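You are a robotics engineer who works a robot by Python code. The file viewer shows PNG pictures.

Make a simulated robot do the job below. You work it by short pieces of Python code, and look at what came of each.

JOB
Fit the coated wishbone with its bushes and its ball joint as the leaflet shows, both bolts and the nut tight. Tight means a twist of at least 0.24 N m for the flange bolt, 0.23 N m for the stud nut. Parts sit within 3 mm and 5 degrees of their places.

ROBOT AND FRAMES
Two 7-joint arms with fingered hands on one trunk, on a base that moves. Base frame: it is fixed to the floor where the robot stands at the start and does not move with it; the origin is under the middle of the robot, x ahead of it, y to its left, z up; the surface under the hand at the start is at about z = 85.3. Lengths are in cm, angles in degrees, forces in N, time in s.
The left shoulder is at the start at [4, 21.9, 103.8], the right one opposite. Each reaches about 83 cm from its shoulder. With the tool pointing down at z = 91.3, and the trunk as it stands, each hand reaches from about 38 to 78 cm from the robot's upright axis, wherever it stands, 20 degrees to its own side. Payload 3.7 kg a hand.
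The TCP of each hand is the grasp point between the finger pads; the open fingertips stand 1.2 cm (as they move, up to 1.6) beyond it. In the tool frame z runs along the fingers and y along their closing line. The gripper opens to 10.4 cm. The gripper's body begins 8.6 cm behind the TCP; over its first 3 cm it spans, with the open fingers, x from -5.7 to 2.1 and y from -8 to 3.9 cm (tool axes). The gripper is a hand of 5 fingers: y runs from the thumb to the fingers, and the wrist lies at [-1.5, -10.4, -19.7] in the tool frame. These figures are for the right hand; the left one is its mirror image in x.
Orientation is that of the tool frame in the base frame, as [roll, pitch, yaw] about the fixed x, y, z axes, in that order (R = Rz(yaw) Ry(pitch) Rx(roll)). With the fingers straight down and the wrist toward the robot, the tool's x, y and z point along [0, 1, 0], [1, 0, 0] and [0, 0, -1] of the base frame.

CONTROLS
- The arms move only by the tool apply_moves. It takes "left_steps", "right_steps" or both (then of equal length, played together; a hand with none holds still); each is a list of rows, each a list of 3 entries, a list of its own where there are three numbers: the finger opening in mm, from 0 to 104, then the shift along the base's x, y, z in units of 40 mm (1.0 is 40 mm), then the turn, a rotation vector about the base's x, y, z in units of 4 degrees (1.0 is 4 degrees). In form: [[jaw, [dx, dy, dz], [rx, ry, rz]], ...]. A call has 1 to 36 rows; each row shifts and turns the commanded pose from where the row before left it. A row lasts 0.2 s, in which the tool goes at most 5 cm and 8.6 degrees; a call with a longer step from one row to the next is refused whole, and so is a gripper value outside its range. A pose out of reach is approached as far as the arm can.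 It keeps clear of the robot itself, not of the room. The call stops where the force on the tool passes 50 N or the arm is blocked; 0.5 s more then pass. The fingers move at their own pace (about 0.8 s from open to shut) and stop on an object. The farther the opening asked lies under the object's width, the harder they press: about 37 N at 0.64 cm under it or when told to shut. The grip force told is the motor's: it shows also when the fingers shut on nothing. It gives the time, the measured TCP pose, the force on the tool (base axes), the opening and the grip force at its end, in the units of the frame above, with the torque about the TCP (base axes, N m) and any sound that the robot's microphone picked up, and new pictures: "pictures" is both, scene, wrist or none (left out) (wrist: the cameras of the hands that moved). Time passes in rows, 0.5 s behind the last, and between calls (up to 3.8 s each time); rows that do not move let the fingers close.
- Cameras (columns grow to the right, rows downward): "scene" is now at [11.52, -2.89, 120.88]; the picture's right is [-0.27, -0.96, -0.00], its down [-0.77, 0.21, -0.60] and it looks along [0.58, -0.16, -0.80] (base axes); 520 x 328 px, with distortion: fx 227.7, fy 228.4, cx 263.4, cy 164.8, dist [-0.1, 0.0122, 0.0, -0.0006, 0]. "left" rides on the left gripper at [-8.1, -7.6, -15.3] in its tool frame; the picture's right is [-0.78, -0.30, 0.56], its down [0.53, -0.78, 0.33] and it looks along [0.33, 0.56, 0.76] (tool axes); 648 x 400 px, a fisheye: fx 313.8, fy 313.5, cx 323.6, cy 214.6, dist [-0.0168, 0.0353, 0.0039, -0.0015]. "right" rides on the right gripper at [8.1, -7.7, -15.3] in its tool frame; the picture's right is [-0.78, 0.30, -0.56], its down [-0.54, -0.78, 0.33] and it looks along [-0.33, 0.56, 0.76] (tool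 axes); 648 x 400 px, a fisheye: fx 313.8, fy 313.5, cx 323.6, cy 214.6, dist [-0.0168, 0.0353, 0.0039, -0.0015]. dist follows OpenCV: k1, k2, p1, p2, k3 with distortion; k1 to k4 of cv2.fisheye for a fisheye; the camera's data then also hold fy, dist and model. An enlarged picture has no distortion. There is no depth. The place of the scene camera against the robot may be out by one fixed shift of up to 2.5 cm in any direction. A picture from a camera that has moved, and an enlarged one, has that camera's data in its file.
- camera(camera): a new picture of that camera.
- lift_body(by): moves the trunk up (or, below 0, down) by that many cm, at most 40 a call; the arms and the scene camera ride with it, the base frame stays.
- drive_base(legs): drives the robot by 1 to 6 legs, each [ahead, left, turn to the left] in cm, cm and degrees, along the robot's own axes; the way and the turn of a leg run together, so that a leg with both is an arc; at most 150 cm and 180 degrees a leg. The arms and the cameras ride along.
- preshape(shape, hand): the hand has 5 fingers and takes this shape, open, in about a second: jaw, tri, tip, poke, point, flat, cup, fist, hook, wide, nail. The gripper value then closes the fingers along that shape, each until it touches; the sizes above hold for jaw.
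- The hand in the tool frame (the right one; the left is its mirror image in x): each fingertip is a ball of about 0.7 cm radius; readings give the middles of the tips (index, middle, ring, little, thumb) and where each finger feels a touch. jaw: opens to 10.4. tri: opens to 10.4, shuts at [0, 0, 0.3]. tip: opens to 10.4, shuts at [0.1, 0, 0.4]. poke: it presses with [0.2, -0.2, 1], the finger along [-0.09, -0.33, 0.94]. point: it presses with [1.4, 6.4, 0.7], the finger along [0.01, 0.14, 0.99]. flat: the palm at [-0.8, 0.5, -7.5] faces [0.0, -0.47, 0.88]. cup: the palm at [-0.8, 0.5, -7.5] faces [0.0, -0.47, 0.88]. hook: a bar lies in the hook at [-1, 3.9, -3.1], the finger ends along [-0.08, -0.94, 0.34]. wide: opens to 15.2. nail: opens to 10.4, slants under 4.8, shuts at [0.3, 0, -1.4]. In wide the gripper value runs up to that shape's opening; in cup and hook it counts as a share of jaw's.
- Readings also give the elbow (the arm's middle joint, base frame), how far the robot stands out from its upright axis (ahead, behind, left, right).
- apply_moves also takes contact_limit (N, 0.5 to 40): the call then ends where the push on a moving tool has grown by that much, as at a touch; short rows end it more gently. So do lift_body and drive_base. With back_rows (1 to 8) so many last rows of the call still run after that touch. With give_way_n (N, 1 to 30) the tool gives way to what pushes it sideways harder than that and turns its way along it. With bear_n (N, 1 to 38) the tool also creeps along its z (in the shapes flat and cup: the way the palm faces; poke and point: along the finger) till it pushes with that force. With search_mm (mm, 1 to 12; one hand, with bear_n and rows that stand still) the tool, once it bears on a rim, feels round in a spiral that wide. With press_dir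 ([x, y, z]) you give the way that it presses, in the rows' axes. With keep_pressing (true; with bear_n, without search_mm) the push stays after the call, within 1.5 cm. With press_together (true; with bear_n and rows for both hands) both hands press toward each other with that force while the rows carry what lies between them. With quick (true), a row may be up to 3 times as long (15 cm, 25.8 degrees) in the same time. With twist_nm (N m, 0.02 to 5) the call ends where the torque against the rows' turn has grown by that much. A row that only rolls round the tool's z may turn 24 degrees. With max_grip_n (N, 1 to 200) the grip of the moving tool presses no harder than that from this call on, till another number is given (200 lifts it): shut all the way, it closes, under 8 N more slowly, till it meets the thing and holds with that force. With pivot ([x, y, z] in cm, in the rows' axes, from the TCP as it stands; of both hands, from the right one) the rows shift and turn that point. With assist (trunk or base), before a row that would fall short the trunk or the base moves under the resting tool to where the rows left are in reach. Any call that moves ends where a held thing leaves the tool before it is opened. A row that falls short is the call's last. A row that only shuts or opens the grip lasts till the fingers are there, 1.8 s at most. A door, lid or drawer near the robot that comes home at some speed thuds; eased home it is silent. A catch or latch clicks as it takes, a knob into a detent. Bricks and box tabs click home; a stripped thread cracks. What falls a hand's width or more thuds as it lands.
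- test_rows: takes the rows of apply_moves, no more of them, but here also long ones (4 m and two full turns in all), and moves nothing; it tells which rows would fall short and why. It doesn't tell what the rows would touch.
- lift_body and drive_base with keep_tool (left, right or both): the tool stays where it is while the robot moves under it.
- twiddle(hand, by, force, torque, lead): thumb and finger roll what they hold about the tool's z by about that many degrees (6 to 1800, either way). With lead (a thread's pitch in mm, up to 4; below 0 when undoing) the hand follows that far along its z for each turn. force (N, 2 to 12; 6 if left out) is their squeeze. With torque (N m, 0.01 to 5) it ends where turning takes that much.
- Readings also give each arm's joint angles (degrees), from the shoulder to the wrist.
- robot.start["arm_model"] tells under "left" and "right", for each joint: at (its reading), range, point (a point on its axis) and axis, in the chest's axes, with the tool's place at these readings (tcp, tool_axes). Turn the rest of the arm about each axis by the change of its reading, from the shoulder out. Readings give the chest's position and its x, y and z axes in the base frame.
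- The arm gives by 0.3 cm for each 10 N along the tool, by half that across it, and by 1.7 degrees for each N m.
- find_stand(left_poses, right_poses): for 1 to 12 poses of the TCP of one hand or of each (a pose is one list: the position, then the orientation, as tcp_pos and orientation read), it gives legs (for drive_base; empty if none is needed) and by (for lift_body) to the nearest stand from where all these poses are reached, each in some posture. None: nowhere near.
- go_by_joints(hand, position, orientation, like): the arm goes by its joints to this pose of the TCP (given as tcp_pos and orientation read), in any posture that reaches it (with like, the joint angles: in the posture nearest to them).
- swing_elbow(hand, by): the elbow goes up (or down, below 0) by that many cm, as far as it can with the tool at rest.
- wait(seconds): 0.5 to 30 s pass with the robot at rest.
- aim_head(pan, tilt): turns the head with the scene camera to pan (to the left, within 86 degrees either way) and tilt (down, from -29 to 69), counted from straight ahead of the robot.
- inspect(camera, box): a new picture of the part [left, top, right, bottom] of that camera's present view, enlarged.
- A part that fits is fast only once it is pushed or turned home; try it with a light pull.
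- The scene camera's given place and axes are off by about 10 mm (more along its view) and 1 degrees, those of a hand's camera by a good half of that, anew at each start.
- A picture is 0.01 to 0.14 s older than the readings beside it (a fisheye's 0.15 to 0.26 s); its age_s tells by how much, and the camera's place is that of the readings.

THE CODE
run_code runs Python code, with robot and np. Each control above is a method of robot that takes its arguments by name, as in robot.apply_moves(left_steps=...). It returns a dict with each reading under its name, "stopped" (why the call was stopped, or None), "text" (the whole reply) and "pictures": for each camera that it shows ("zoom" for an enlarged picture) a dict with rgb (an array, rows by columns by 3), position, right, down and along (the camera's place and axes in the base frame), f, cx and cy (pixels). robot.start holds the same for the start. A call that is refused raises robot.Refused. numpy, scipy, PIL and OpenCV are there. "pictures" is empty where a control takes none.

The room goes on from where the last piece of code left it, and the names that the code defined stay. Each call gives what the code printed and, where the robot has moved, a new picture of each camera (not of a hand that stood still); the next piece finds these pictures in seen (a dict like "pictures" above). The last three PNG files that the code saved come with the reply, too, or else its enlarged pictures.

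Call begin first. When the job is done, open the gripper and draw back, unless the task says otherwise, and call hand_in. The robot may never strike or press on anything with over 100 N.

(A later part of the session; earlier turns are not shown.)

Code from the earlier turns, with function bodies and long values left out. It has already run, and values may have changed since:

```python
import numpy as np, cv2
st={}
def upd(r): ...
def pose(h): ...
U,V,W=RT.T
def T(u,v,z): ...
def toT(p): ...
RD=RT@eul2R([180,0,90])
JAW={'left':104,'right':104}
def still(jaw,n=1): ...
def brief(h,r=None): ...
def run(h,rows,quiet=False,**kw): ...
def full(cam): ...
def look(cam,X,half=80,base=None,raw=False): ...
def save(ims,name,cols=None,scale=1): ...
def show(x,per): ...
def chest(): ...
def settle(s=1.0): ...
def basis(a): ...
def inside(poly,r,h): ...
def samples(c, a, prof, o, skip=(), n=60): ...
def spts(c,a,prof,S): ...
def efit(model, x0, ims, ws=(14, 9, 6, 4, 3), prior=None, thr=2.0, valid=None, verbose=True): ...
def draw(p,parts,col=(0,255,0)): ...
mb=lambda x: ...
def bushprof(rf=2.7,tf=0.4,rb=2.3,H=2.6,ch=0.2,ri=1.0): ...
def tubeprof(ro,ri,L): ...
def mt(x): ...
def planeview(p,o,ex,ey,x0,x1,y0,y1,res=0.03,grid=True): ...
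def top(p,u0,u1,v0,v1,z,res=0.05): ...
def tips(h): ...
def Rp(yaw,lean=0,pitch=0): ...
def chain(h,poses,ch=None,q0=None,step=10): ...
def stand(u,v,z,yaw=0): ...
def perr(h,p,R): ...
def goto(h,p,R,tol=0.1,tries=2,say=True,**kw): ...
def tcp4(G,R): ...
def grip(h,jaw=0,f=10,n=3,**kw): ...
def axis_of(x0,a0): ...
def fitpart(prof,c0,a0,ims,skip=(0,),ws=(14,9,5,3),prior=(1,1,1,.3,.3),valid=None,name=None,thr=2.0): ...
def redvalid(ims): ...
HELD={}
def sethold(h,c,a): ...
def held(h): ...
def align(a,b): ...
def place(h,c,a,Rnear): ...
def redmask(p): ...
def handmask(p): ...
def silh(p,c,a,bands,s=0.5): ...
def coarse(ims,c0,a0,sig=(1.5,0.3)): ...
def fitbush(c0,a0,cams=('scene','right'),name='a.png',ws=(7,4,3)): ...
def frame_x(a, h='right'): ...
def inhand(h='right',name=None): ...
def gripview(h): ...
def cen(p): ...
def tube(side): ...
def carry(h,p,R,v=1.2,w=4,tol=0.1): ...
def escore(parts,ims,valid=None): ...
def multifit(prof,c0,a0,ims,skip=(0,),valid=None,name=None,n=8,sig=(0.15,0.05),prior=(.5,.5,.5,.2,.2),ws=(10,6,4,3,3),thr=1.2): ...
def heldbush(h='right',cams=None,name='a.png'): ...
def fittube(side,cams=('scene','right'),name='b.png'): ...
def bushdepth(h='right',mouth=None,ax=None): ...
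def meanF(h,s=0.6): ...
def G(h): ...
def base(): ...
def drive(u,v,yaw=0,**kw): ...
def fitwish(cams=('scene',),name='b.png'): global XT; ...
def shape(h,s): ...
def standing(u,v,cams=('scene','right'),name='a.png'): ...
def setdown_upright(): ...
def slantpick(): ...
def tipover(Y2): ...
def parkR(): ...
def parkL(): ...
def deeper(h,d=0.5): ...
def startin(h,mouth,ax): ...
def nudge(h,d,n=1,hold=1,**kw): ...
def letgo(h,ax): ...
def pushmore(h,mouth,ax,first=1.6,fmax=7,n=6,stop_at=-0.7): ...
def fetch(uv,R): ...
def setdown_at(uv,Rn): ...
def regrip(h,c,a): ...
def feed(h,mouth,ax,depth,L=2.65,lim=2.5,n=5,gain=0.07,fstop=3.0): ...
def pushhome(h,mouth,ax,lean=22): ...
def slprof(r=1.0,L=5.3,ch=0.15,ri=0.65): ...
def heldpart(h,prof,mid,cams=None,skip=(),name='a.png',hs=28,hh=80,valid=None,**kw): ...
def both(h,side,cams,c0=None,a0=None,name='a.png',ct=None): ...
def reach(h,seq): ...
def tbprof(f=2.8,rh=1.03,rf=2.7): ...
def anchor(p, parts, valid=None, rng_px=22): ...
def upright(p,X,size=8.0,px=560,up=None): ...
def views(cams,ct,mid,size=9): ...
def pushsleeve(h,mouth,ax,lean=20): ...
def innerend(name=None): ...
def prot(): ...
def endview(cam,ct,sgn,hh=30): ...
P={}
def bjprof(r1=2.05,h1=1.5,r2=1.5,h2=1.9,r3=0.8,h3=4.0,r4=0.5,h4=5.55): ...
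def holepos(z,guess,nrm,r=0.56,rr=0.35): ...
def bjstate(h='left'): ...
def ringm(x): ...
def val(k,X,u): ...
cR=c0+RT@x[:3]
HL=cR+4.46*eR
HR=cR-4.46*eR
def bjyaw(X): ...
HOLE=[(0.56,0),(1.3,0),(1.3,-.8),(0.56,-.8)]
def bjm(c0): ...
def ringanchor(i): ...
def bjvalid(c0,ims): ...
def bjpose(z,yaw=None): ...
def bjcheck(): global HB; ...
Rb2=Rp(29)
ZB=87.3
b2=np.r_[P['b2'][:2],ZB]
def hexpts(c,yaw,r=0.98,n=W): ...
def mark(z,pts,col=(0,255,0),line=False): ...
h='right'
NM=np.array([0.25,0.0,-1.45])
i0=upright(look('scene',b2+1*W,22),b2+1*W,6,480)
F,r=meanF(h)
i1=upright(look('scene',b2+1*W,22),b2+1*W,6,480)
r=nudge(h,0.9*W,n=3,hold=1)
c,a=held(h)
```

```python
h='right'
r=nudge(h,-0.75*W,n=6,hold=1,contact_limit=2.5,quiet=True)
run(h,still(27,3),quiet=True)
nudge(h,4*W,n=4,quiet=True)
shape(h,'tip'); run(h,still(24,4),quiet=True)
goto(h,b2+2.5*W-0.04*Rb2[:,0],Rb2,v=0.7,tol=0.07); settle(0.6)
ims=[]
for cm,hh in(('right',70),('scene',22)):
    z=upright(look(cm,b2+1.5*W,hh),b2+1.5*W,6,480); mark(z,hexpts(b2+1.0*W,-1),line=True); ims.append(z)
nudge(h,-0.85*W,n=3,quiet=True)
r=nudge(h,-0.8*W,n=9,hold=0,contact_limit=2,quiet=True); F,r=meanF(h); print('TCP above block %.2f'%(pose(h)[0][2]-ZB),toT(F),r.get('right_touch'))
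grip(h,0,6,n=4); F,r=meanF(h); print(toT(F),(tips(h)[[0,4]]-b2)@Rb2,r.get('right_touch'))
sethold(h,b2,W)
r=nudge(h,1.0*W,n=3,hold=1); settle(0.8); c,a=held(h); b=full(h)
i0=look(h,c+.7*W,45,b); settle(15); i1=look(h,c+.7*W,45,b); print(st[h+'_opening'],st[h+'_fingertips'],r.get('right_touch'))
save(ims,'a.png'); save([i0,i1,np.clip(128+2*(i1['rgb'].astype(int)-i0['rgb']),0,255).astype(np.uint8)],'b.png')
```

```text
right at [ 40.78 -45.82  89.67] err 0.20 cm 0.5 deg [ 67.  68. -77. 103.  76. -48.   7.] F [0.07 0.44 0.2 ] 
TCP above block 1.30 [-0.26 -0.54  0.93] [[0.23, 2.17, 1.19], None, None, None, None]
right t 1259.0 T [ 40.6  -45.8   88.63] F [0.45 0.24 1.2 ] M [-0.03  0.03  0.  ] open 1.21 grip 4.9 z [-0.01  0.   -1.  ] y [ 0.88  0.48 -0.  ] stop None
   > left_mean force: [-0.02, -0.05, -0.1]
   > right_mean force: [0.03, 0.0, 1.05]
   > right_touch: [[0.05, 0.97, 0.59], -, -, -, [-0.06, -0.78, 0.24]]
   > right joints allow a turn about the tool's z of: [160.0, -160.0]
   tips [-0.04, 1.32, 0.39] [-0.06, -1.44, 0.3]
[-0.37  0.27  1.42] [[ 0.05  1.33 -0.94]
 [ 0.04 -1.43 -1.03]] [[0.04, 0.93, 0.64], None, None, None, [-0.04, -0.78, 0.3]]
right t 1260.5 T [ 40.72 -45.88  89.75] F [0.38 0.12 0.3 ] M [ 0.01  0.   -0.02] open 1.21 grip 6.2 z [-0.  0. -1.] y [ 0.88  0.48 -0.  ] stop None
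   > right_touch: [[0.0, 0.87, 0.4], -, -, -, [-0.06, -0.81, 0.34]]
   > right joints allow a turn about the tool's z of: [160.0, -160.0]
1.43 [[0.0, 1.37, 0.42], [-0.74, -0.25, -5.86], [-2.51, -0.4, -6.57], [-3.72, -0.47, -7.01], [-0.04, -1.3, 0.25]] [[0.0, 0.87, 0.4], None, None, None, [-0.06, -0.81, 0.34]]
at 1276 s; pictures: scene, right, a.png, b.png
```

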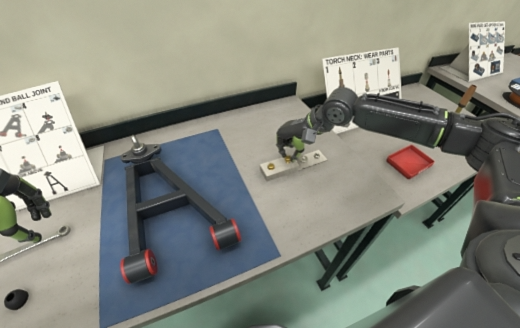

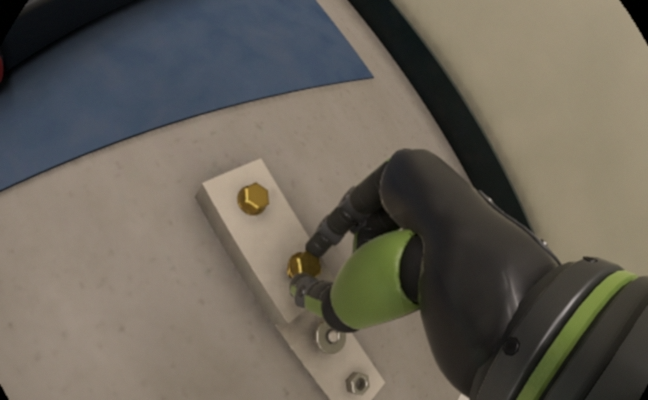

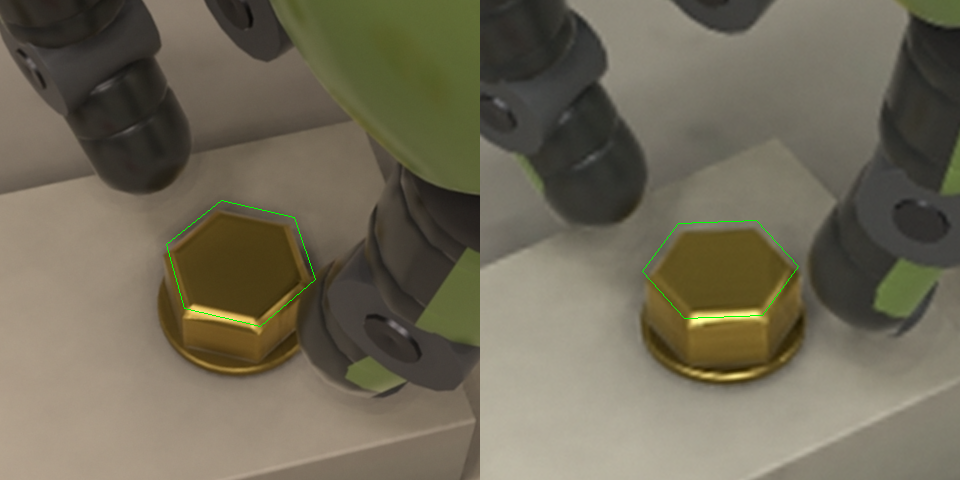

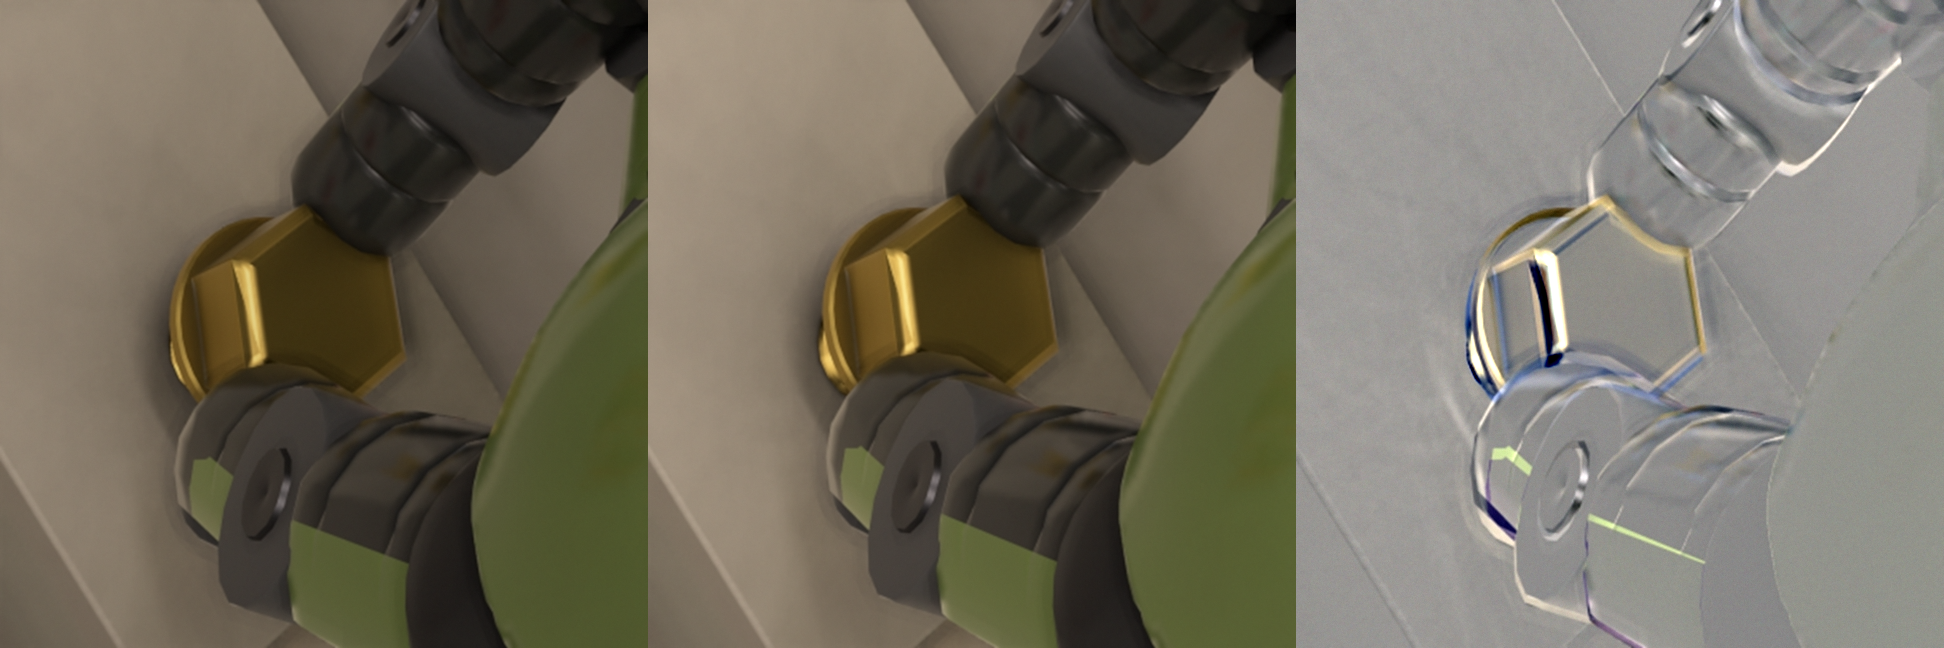

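```python
h='right'
r=nudge(h,1.8*W,n=5,hold=1); settle(0.7); c,a=held(h)
ims=[upright(look(h,c,70),c-.3*W,6,480),upright(look('scene',c,22),c-.3*W,6,480)]
def boltprof(L=2.0,r=0.5): return [(0,-L),(r-.08,-L),(r,-L+.08),(r,0),(1.05,0),(1.05,0.15),(0.9,0.15),(0.9,1.05),(0,1.05)]
save([draw(i,[(c,a,boltprof(),())]) for i in ims]+ims,'a.png')
```

```text
right t 1277.7 T [ 40.6  -45.83  91.5 ] F [ 0.32 -0.01 -0.1 ] M [-0.01  0.02 -0.01] open 1.43 grip 6.8 z [-0.01  0.   -1.  ] y [ 0.88  0.48 -0.01] stop None
   > right_touch: [[0.05, 1.03, 0.5], -, -, -, [0.02, -0.66, 0.35]]
   > right joints allow a turn about the tool's z of: [160.0, -160.0]
at 1278 s; pictures: scene, right, a.png
```

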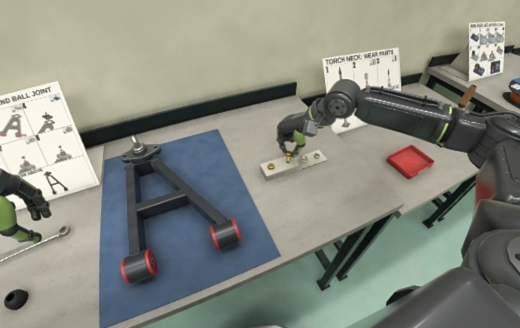

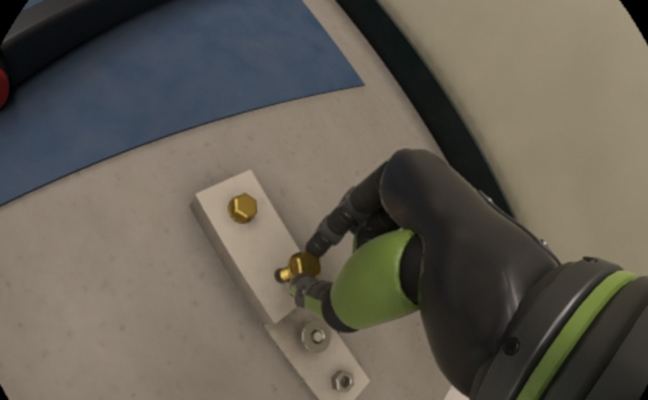

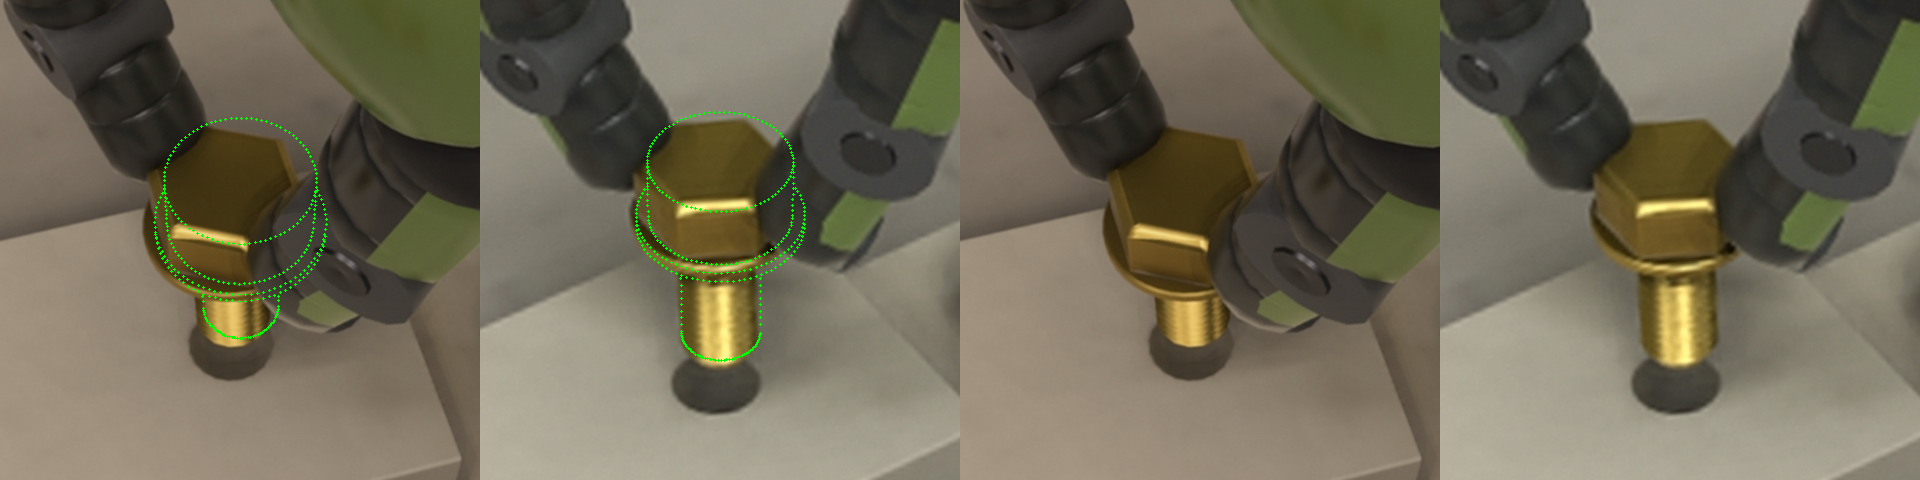

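```python
h='right'
BOP=boltprof(2.2)
HELD[h]=(np.array([0.05,0.05,1.25]),np.array([0,0,-1.]))
carry(h,T(41,-45,95.5),Rb2,tol=1,v=1.2)
carry(h,T(46,-28,96.5),Rp(0),tol=1,v=2)
drive(-4,-10)
ZF=cR[2]+0.78   # flange top
fR=HR+0.78*W+0.05*U; fL=HL+0.78*W-0.04*U
Rs=Rp(-15)
pI,RI=place(h,fR+2.7*W,W,Rs)
carry(h,pI+1.0*W,RI,tol=1,v=1.5); carry(h,pI,RI,v=0.5,tol=0.08)
upd(robot.aim_head(pan=0,tilt=33))
seq=[(T(44,8,102),Rp(0,0,15)),(T(50,6,99),Rp(-10,-10,35))]
print(toT(pose('left')[0])); chain('left',seq)
settle(0.6); c,a=held(h)
ims=[look('scene',fR+1.5*W,20),look('right',fR+1.5*W,60),look('left',fR+1.5*W,35)]
save([draw(upright(i,fR+1.7*W,7),[(c,a,BOP,()),(fR,W,HOLE,(1,2,3,'s1','s3'))]) for i in ims if i is not None],'a.png')
```

```text
right at [ 41.03 -45.14  95.56] err 0.15 cm 0.3 deg [ 72.  68. -72. 105.  79. -56.   8.] F [ 0.97 -0.44 -0.6 ] 
   opening changed 1.43 1.22
right at [ 46.05 -27.96  96.2 ] err 0.31 cm 0.3 deg [ 78.  35. -77. 101.  48. -81.  64.] F [-0.12  0.38 -0.5 ] 
base (array([ -3.97, -10.3 ]), 0.10000000000000142) None
   > right_touch: [[0.03, 0.87, 0.39], -, -, -, [0.04, -0.75, 0.27]]
right at [ 59.1  -11.24  96.1 ] err 0.24 cm 0.2 deg [ 81.   7. -78.  67.  42. -86.  73.] F [1.02 0.42 0.  ] 
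   opening changed 1.22 1.3
right at [ 59.24 -11.09  95.33] err 0.08 cm 0.2 deg [ 81.   7. -79.  67.  42. -84.  74.] F [-0.21  0.35 -0.2 ] 
[ 37.29  14.16 104.32]
   [ 67.  53. -63. 132.  36. -89.  69.] err 0.0 margin 12 (10) elbow [ 20.  36. 111.] wrist [ 29.  10. 118.]
   [ 51.  56. -63. 125.   6. -54.  79.] err 0.0 margin 19 (13) elbow [ 16.  38. 106.] wrist [ 31.  13. 109.]
at 1289 s; pictures: scene, right, left, a.png
```

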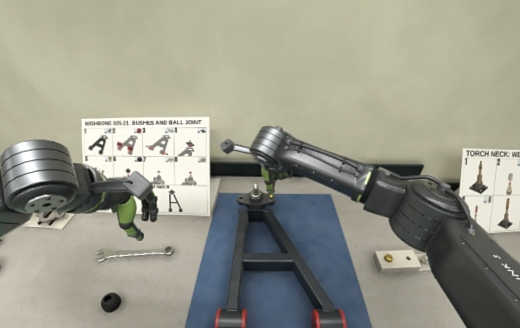

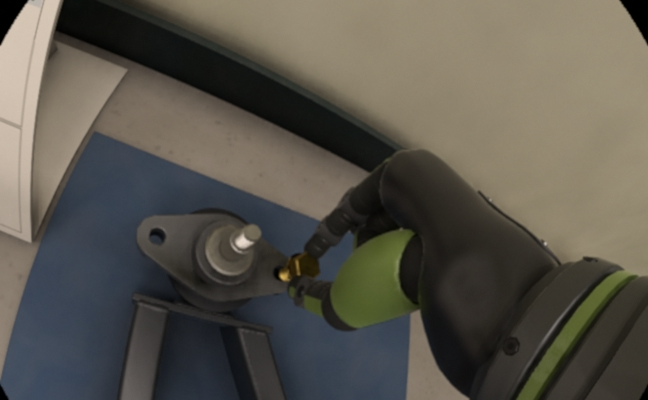

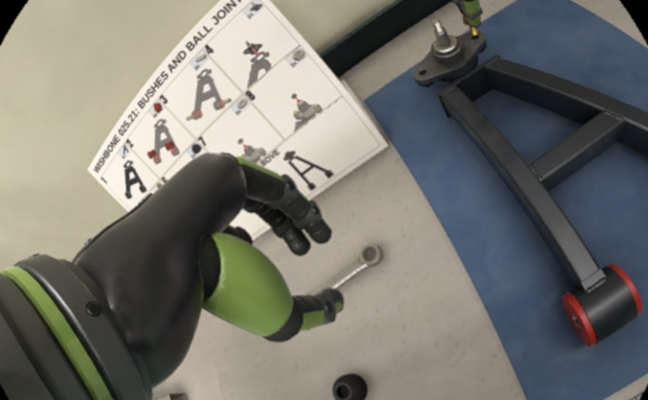

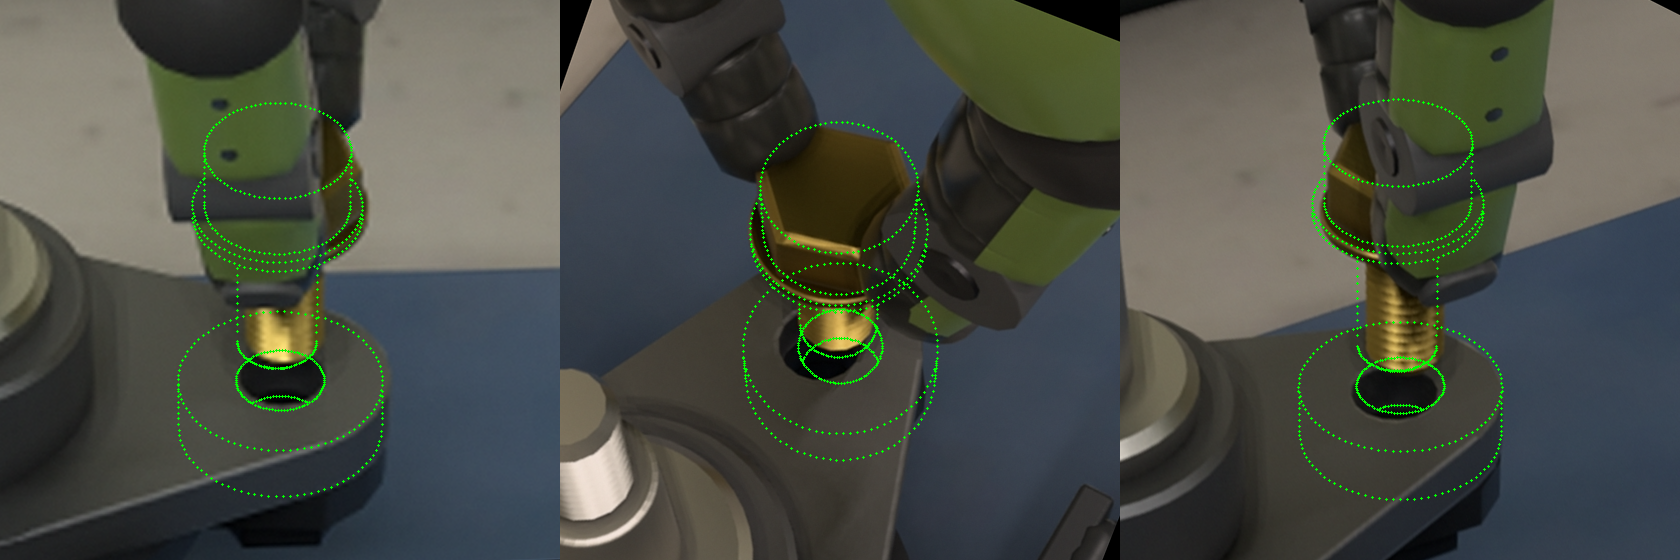

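```python
def lateral(ups,offs):
    M=np.array([toT(u['right'])[:2] for u in ups]); s=np.linalg.lstsq(M,np.array(offs),rcond=None)[0]; print('offset',s,'resid',M@s-offs); return T(s[0],s[1],0)
ups=[upright(i,fR+1.7*W,7) for i in ims]
o=lateral(ups,[0.03,0.2,0.11])
nudge(h,-o-0.25*W,n=2,hold=2); settle(0.6)
def trio(X,size=5,cams=('scene','right','left'),hs=dict(scene=20,right=50,left=30),px=560):
    out=[]
    for cm in cams:
        b=full(cm); d=np.linalg.norm(X-b['position']); z=look(cm,X,int(max(20 if cm=='scene' else 24,b['f']*size*(1.0 if cm=='scene' else 0.8)/d)),b)
        if z is not None: out.append(upright(z,X,size,px))
    return out
ups=trio(fR+0.8*W); save(ups,'a.png')
```

```text
offset [-0.22 -0.01] resid [-0.01 -0.    0.01]
right t 1290.3 T [ 59.59 -11.13  95.18] F [-0.15 -0.88  0.1 ] M [ 0.02  0.02 -0.03] open 1.21 grip 6.0 z [ 0.  0. -1.] y [ 0.97 -0.26 -0.  ] stop None
   > left_mean force: [0.1, -0.31, 0.0]
   > right_mean force: [-0.06, -0.17, -0.75]
   > right_touch: [[0.09, 0.88, 0.34], -, -, -, [0.15, -0.77, 0.37]]
   > right joints allow a turn about the tool's z of: [40.0, -100.0]
at 1291 s; pictures: scene, a.png
```

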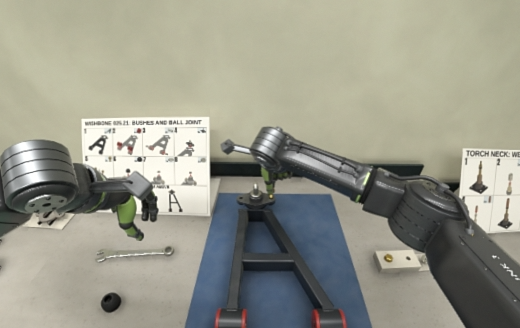

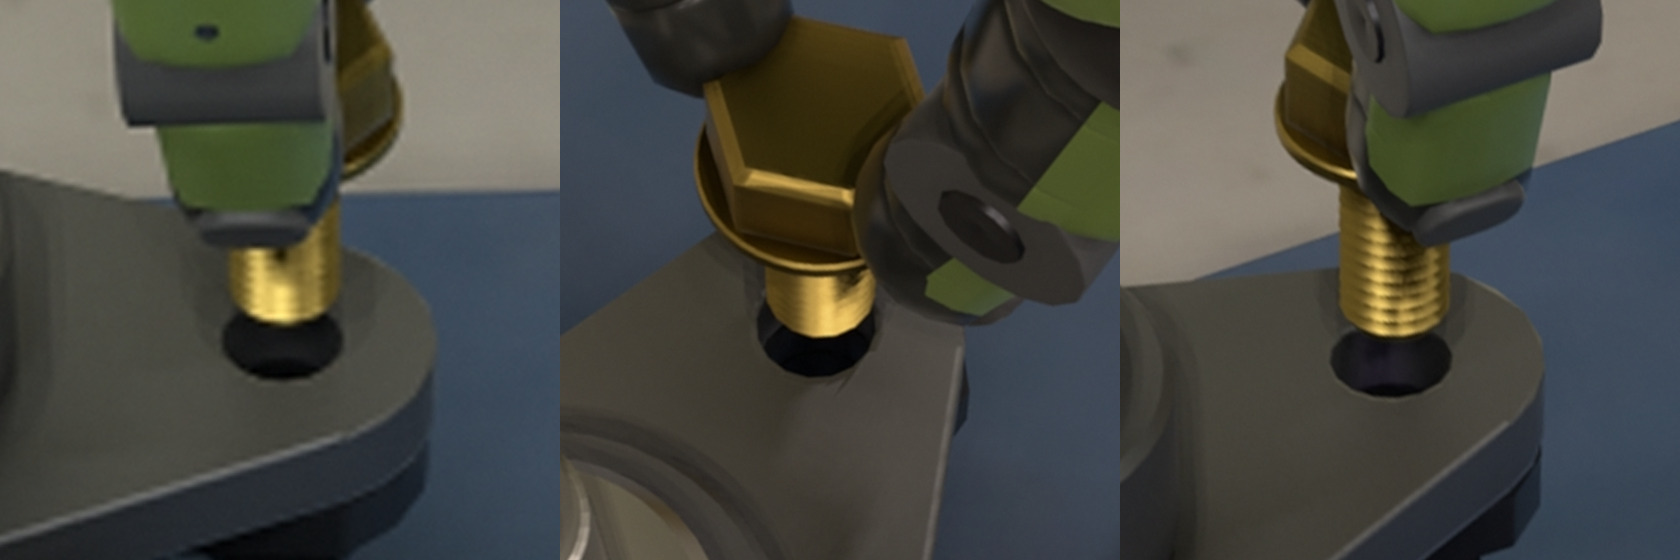

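```python
h='right'
z0=pose(h)[0][2]
def sink(h,total,lim=1.5,fs=1.2,n=4):
    z0=pose(h)[0][2]
    for k in range(n):
        d=total-(z0-pose(h)[0][2])
        if d<0.07: break
        r=nudge(h,-d*W,n=max(1,int(d/0.13)),hold=0,contact_limit=lim,quiet=True); s=r['stopped']; hd=[l for l in r['text'].split('\n') if 'heard' in l]
        F,r=meanF(h); hd+=[l for l in r['text'].split('\n') if 'heard' in l]
        print('   down %.2f'%(z0-pose(h)[0][2]),'TCP',toT(pose(h)[0]),'F',toT(F),'open',st[h+'_opening'],'stop' if s else '',hd)
        if F@W>fs or hd: break
sink(h,2.4)
print('head underside above flange about %.2f'%(held(h)[0][2]-ZF))
save(trio(fR+0.8*W),'a.png')
```

```text
down 1.99 TCP [ 59.48 -11.13  93.2 ] F [-0.47  0.37 -0.29] open 1.32 stop []
   down 2.15 TCP [ 59.63 -11.06  93.04] F [-1.41 -0.08  0.83] open 1.34 stop []
   down 2.17 TCP [ 59.62 -11.05  93.02] F [-1.86 -0.38  1.22] open 1.35 stop []
head underside above flange about 0.45
at 1298 s; pictures: scene, right, a.png
```

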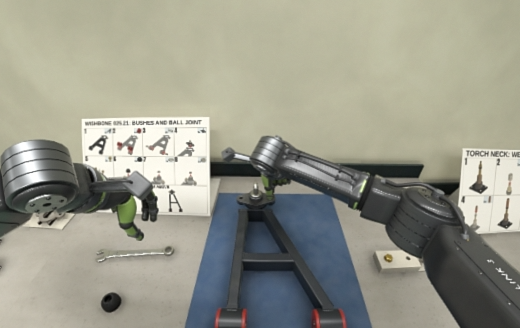

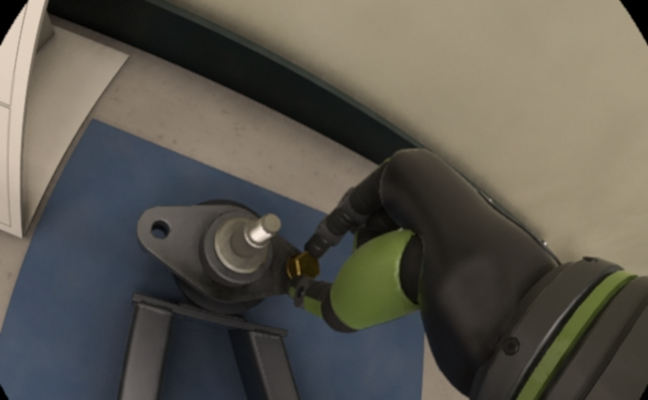

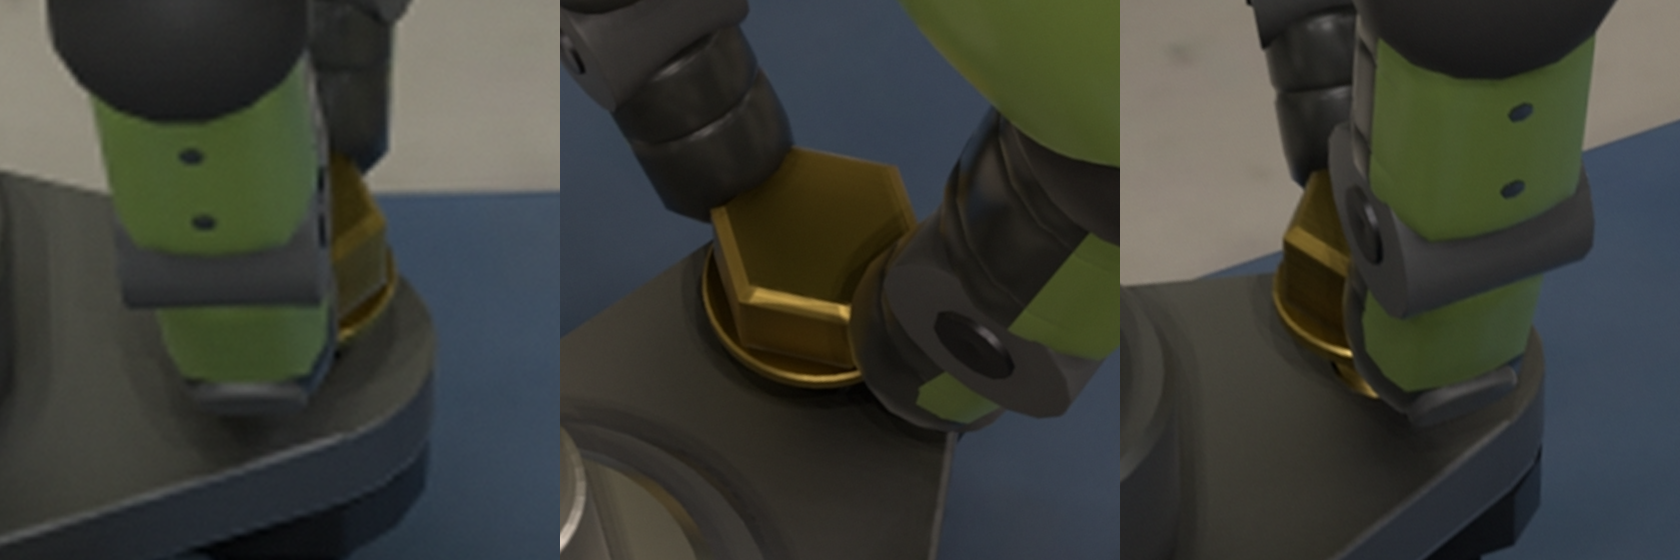

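```python
h='right'
nudge(h,-0.15*U,quiet=True)
run(h,still(26,3),quiet=True)
nudge(h,1.6*W,n=3,hold=1,quiet=True); goto(h,pose(h)[0]+1.0*W,Rp(0),v=0.6,tries=0); settle(0.6)
ups=trio(fR+0.8*W); 
cb,ab=multifit(BOP,fR+0.6*W,W,ups,skip=(1,2,6,7,'s6'),name=None,sig=(0.1,0.0),prior=(.3,.3,.3,.05,.05),n=6,ws=(12,8,5,4))
print(toT(cb-fR),toT(ab))
save([draw(u,[(cb,ab,BOP,())]) for u in ups]+ups,'a.png',cols=3)
```

```text
right at [ 59.42 -11.14  95.67] err 0.17 cm 0.2 deg [ 80.  11. -77.  70.  45. -76.  59.] F [ 0.27  0.5  -0.1 ] 
   scores [np.float32(9.66), np.float32(8.72), np.float32(8.38), np.float32(7.18), np.float32(6.69), np.float32(5.88)] best [ 0.18 -0.07 -0.07  0.05  0.04]
[ 0.19 -0.01  0.53] [-0.06  0.03  1.  ]
at 1303 s; pictures: scene, right, a.png
```

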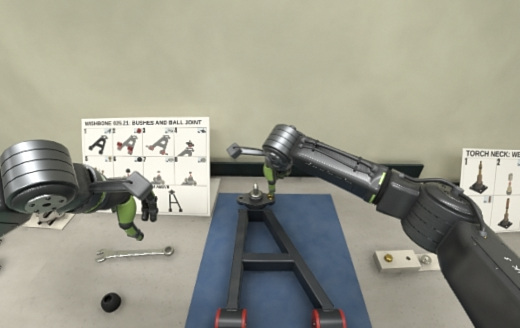

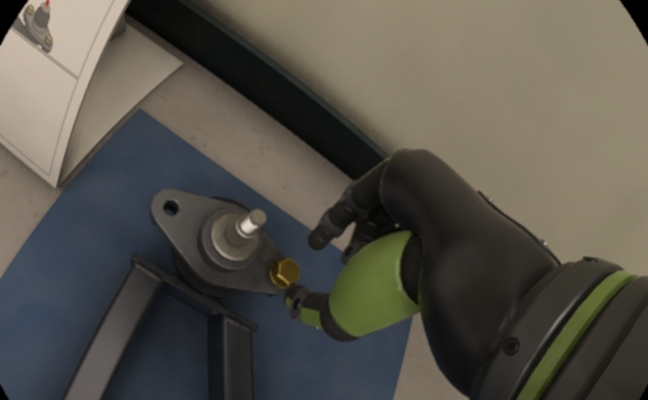

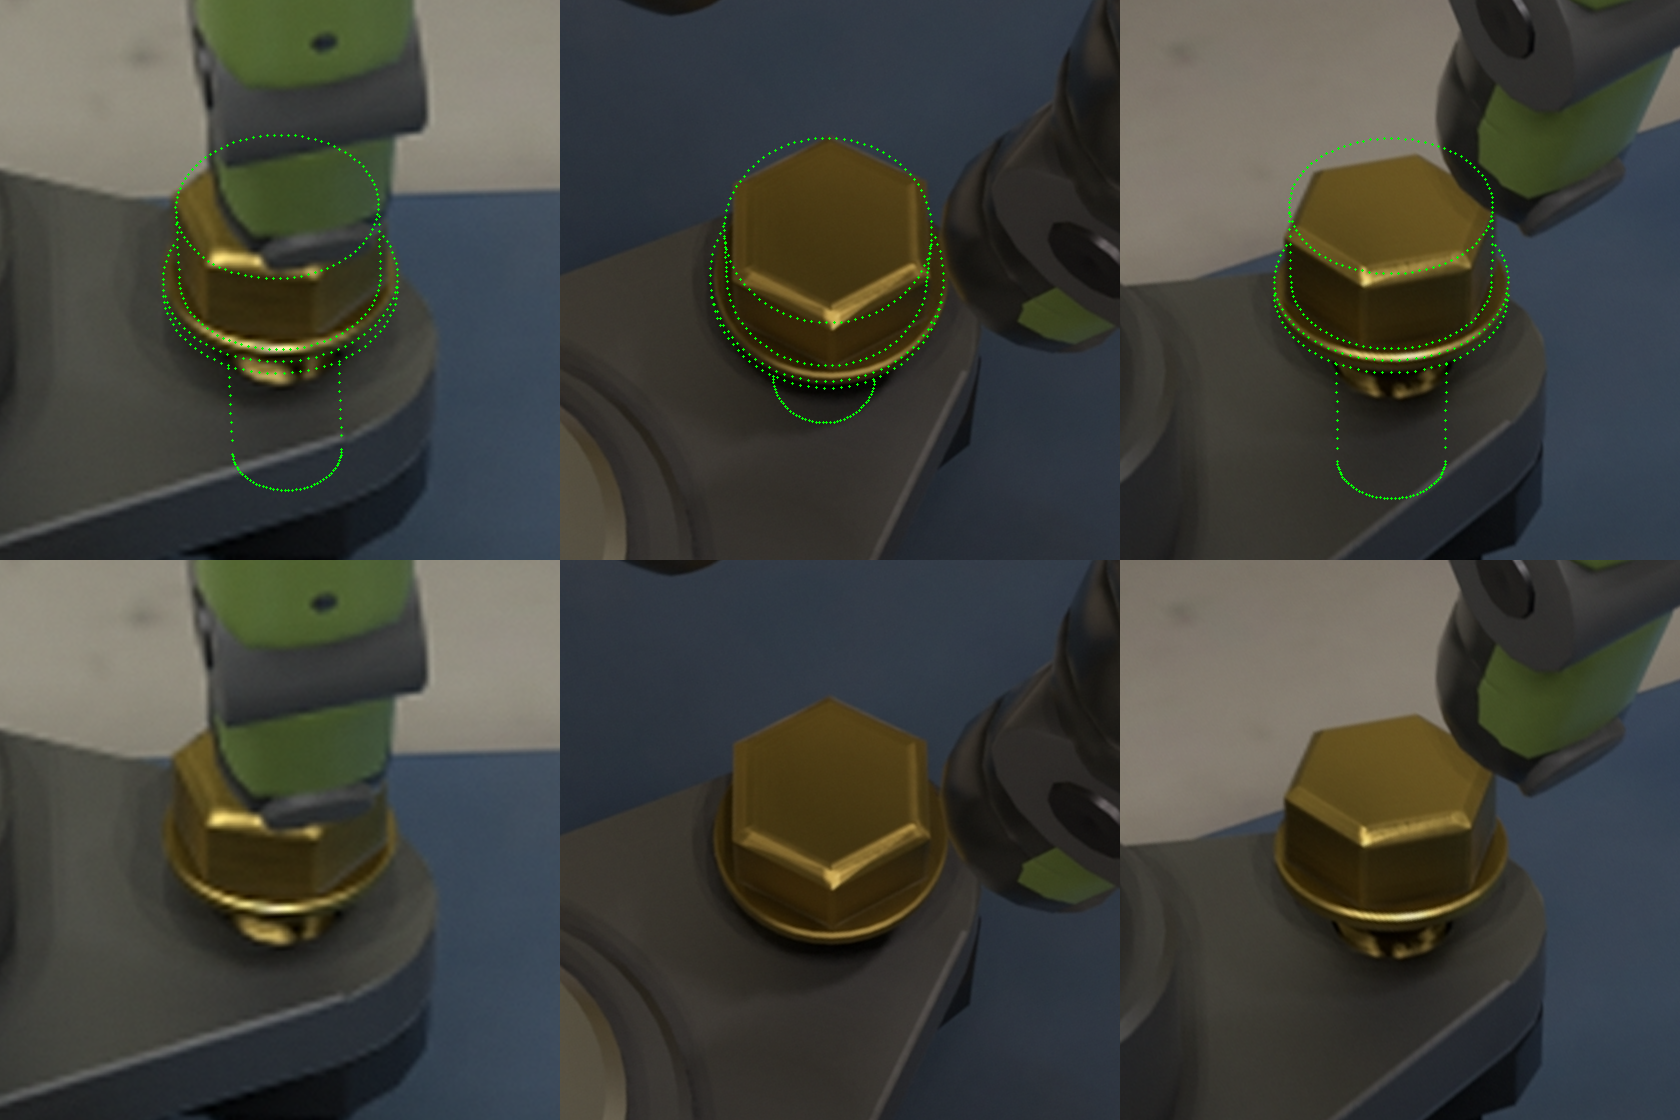

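```python
h='right'
Rt=Rp(-8)
axR=fR+0.08*U
def headh(X,cam='left'):
    # height of the bolt's collar above the flange, from its lower front edge in a side view
    u=trio(X+0.8*W,cams=(cam,))[0]; im=u['rgb'].astype(float); gold=(im[...,0]>1.25*im[...,2]+12)&(im[...,1]>1.1*im[...,2]+5)&((im[...,0]-im[...,2])>0.45*im[...,0])
    return u
goto(h,axR+2.9*W-0.04*Rt[:,0],Rt,v=0.5,tol=0.08,jaw=26)
goto(h,axR+1.75*W-0.04*Rt[:,0],Rt,v=0.4,tol=0.08,contact_limit=2.5)
grip(h,0,6,n=4); F,r=meanF(h); print(toT(F))
r=upd(robot.twiddle(hand=h,by=540,force=6,torque=0.1,lead=1.5)); brief(h,r); JAW[h]=st[h+'_opening']*10
settle(0.6); save(trio(fR+0.8*W),'a.png')
```

```text
right at [ 59.34 -11.08  94.25] err 0.08 cm 0.4 deg [ 79.   9. -78.  68.  42. -80.  67.] F [ 0.52 -0.68 -0.7 ] 
right at [ 59.42 -11.24  93.01] err 0.12 cm 0.2 deg [ 77.   9. -78.  68.  41. -78.  67.] F [ 0.2  -0.99  0.4 ] 
right t 1308.9 T [ 59.4  -11.24  93.15] F [ 2.51 -1.01 -0.2 ] M [-0.   -0.03 -0.02] open 1.19 grip 5.9 z [ 0. -0. -1.] y [ 0.99 -0.14  0.  ] stop None
   > left_mean force: [-0.1, 0.05, -0.16]
   > right_mean force: [1.39, -0.73, 0.13]
   > right_touch: [[0.13, 0.9, 0.55], -, -, -, [0.04, -0.86, 0.33]]
   > right joints allow a turn about the tool's z of: [50.0, -90.0]
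   tips [0.06, 1.3, 0.47] [0.03, -1.43, 0.26]
[ 2.83 -0.74  0.17]
right t 1333.9 T [ 59.49 -11.22  92.8 ] F [0.52 0.68 0.1 ] M [-0.   -0.03 -0.03] open 1.87 grip 0.1 z [ 0. -0. -1.] y [ 0.99 -0.14  0.  ] stop None
   > fingers rolled: 541.0
   > strokes: 12
at 1334 s; pictures: scene, right, a.png
```

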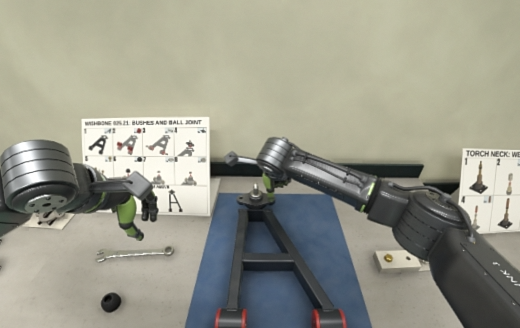

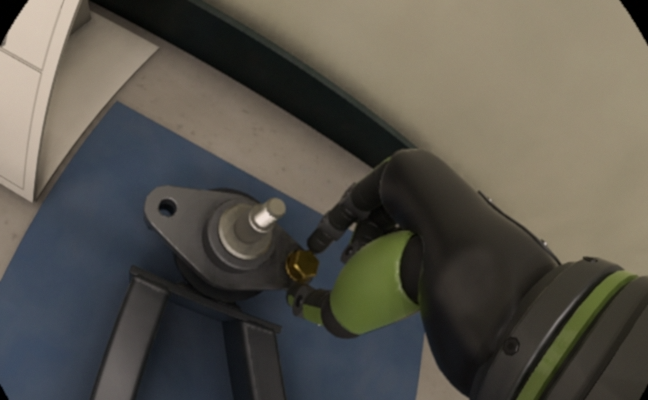

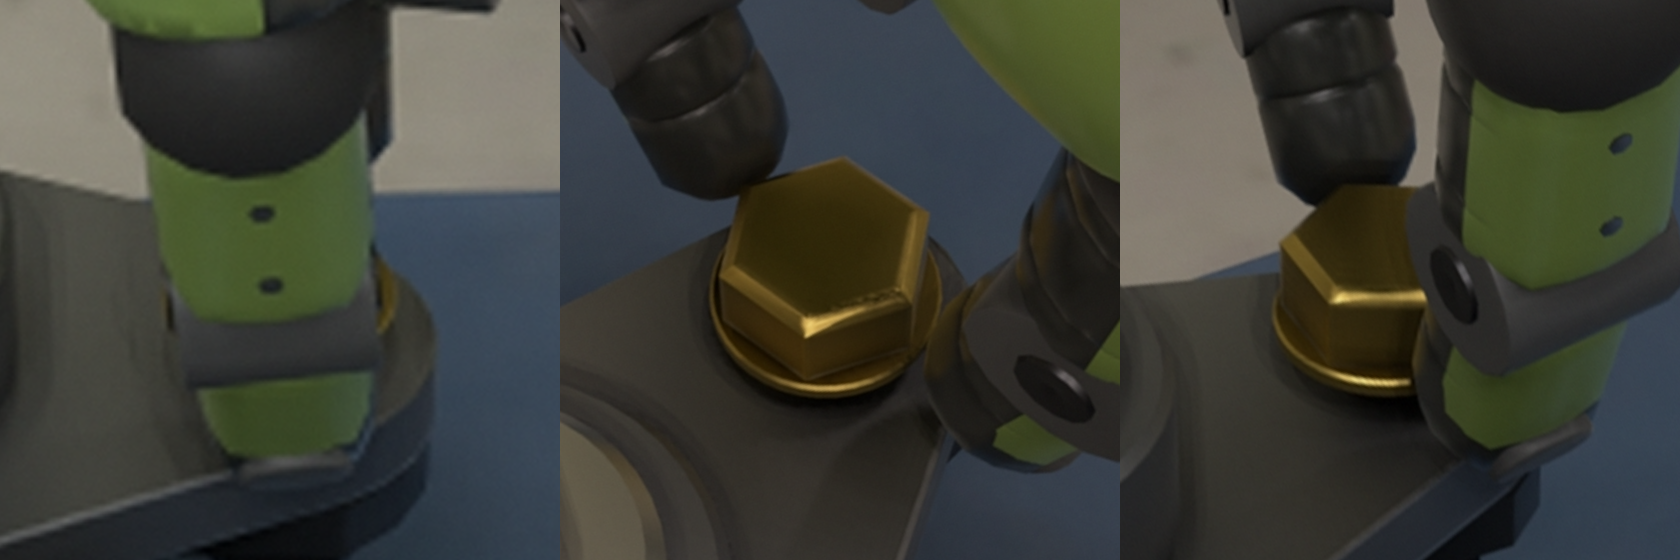

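```python
h='right'
run(h,still(26,2),quiet=True)
nudge(h,2.5*W,n=4,hold=1,quiet=True)
goto(h,T(58,-16,102),RD,tries=0,v=2)
goto(h,T(36,-48,108),RD,tries=0)
drive(-10,-24)
print(toT(pose('right')[0]),toT(pose('left')[0]))
h='left'
shape(h,'tip')
Rb1=Rp(-31); b1=np.r_[P['b1'][:2],ZB]
seq=[(T(38,-22,102),Rp(-15)),(b1+7*W,Rb1),(b1+2.5*W,Rb1),(b1+1.2*W,Rb1)]
chain(h,seq)
if reach(h,seq):
    goto(h,*seq[0],jaw=24,tries=0); goto(h,*seq[1],tries=0); goto(h,*seq[2],v=1,tol=0.07)
    upd(robot.aim_head(pan=-18,tilt=43)); settle(0.7)
    ups=trio(b1+1.3*W,7)
    for z in ups: mark(z,hexpts(b1+1.0*W,-1),line=True); mark(z,tips(h)[[0,4]],(255,0,0))
    save(ups,'a.png'); print((tips(h)[[0,4]]-b1)@Rb1)
```

```text
right at [ 57.81 -15.95 102.12] err 0.23 cm 0.4 deg [ 85.  20. -75.  80.  52. -82.  58.] F [ 0.57  0.18 -0.3 ] 
right at [ 36.1  -47.83 107.97] err 0.20 cm 0.2 deg [ 78.  91. -57. 124.  82. -76.  34.] F [-0.08 -0.76  0.  ] 
base (array([ -9.97, -23.34]), -0.1999999999999993) None
[ 29.78 -61.81 107.95] [ 31.26   0.18 104.4 ]
   [ 85.  26. -77. 111.  55. -88.  66.] err 0.0 margin 27 (13) elbow [ 23.  10. 116.] wrist [ 28. -18. 122.]
   [ 81.  -3. -86.  77.  52. -68.  54.] err 0.0 margin 20 (20) elbow [ 25.  -5. 113.] wrist [ 33. -34. 114.]
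   [ 77.  -3. -89.  75.  47. -65.  55.] err 0.0 margin 20 (20) elbow [ 25.  -5. 111.] wrist [ 33. -34. 110.]
   [ 75.  -3. -89.  74.  45. -64.  54.] err 0.0 margin 20 (20) elbow [ 25.  -5. 110.] wrist [ 33. -34. 108.]
every row is in reach
left fingertips at the last pose, as now bent (base frame): [[31.1, -54.7, 88.3], [27.6, -49.4, 93.1], [28.6, -48.1, 94.0], [29.3, -47.3, 94.7], [23.2, -46.0, 88.4]]
left at [ 38.04 -21.95 101.77] err 0.24 cm 0.2 deg [ 74.  23. -64. 111.  48. -96.  59.] F [ 0.58 -0.87 -0.4 ] 
left at [ 40.74 -40.06  94.51] err 0.35 cm 0.4 deg [ 74.  -3. -76.  79.  44. -75.  49.] F [-0.02 -0.63 -0.6 ] 
left at [ 40.81 -40.21  89.93] err 0.21 cm 0.4 deg [ 75.  -2. -87.  77.  46. -66.  54.] F [ 0.38  0.12 -0.6 ] 
[[ 0.14  1.89 -2.23]
 [ 0.2  -1.97 -2.24]]
at 1355 s; pictures: scene, right, left, a.png
```

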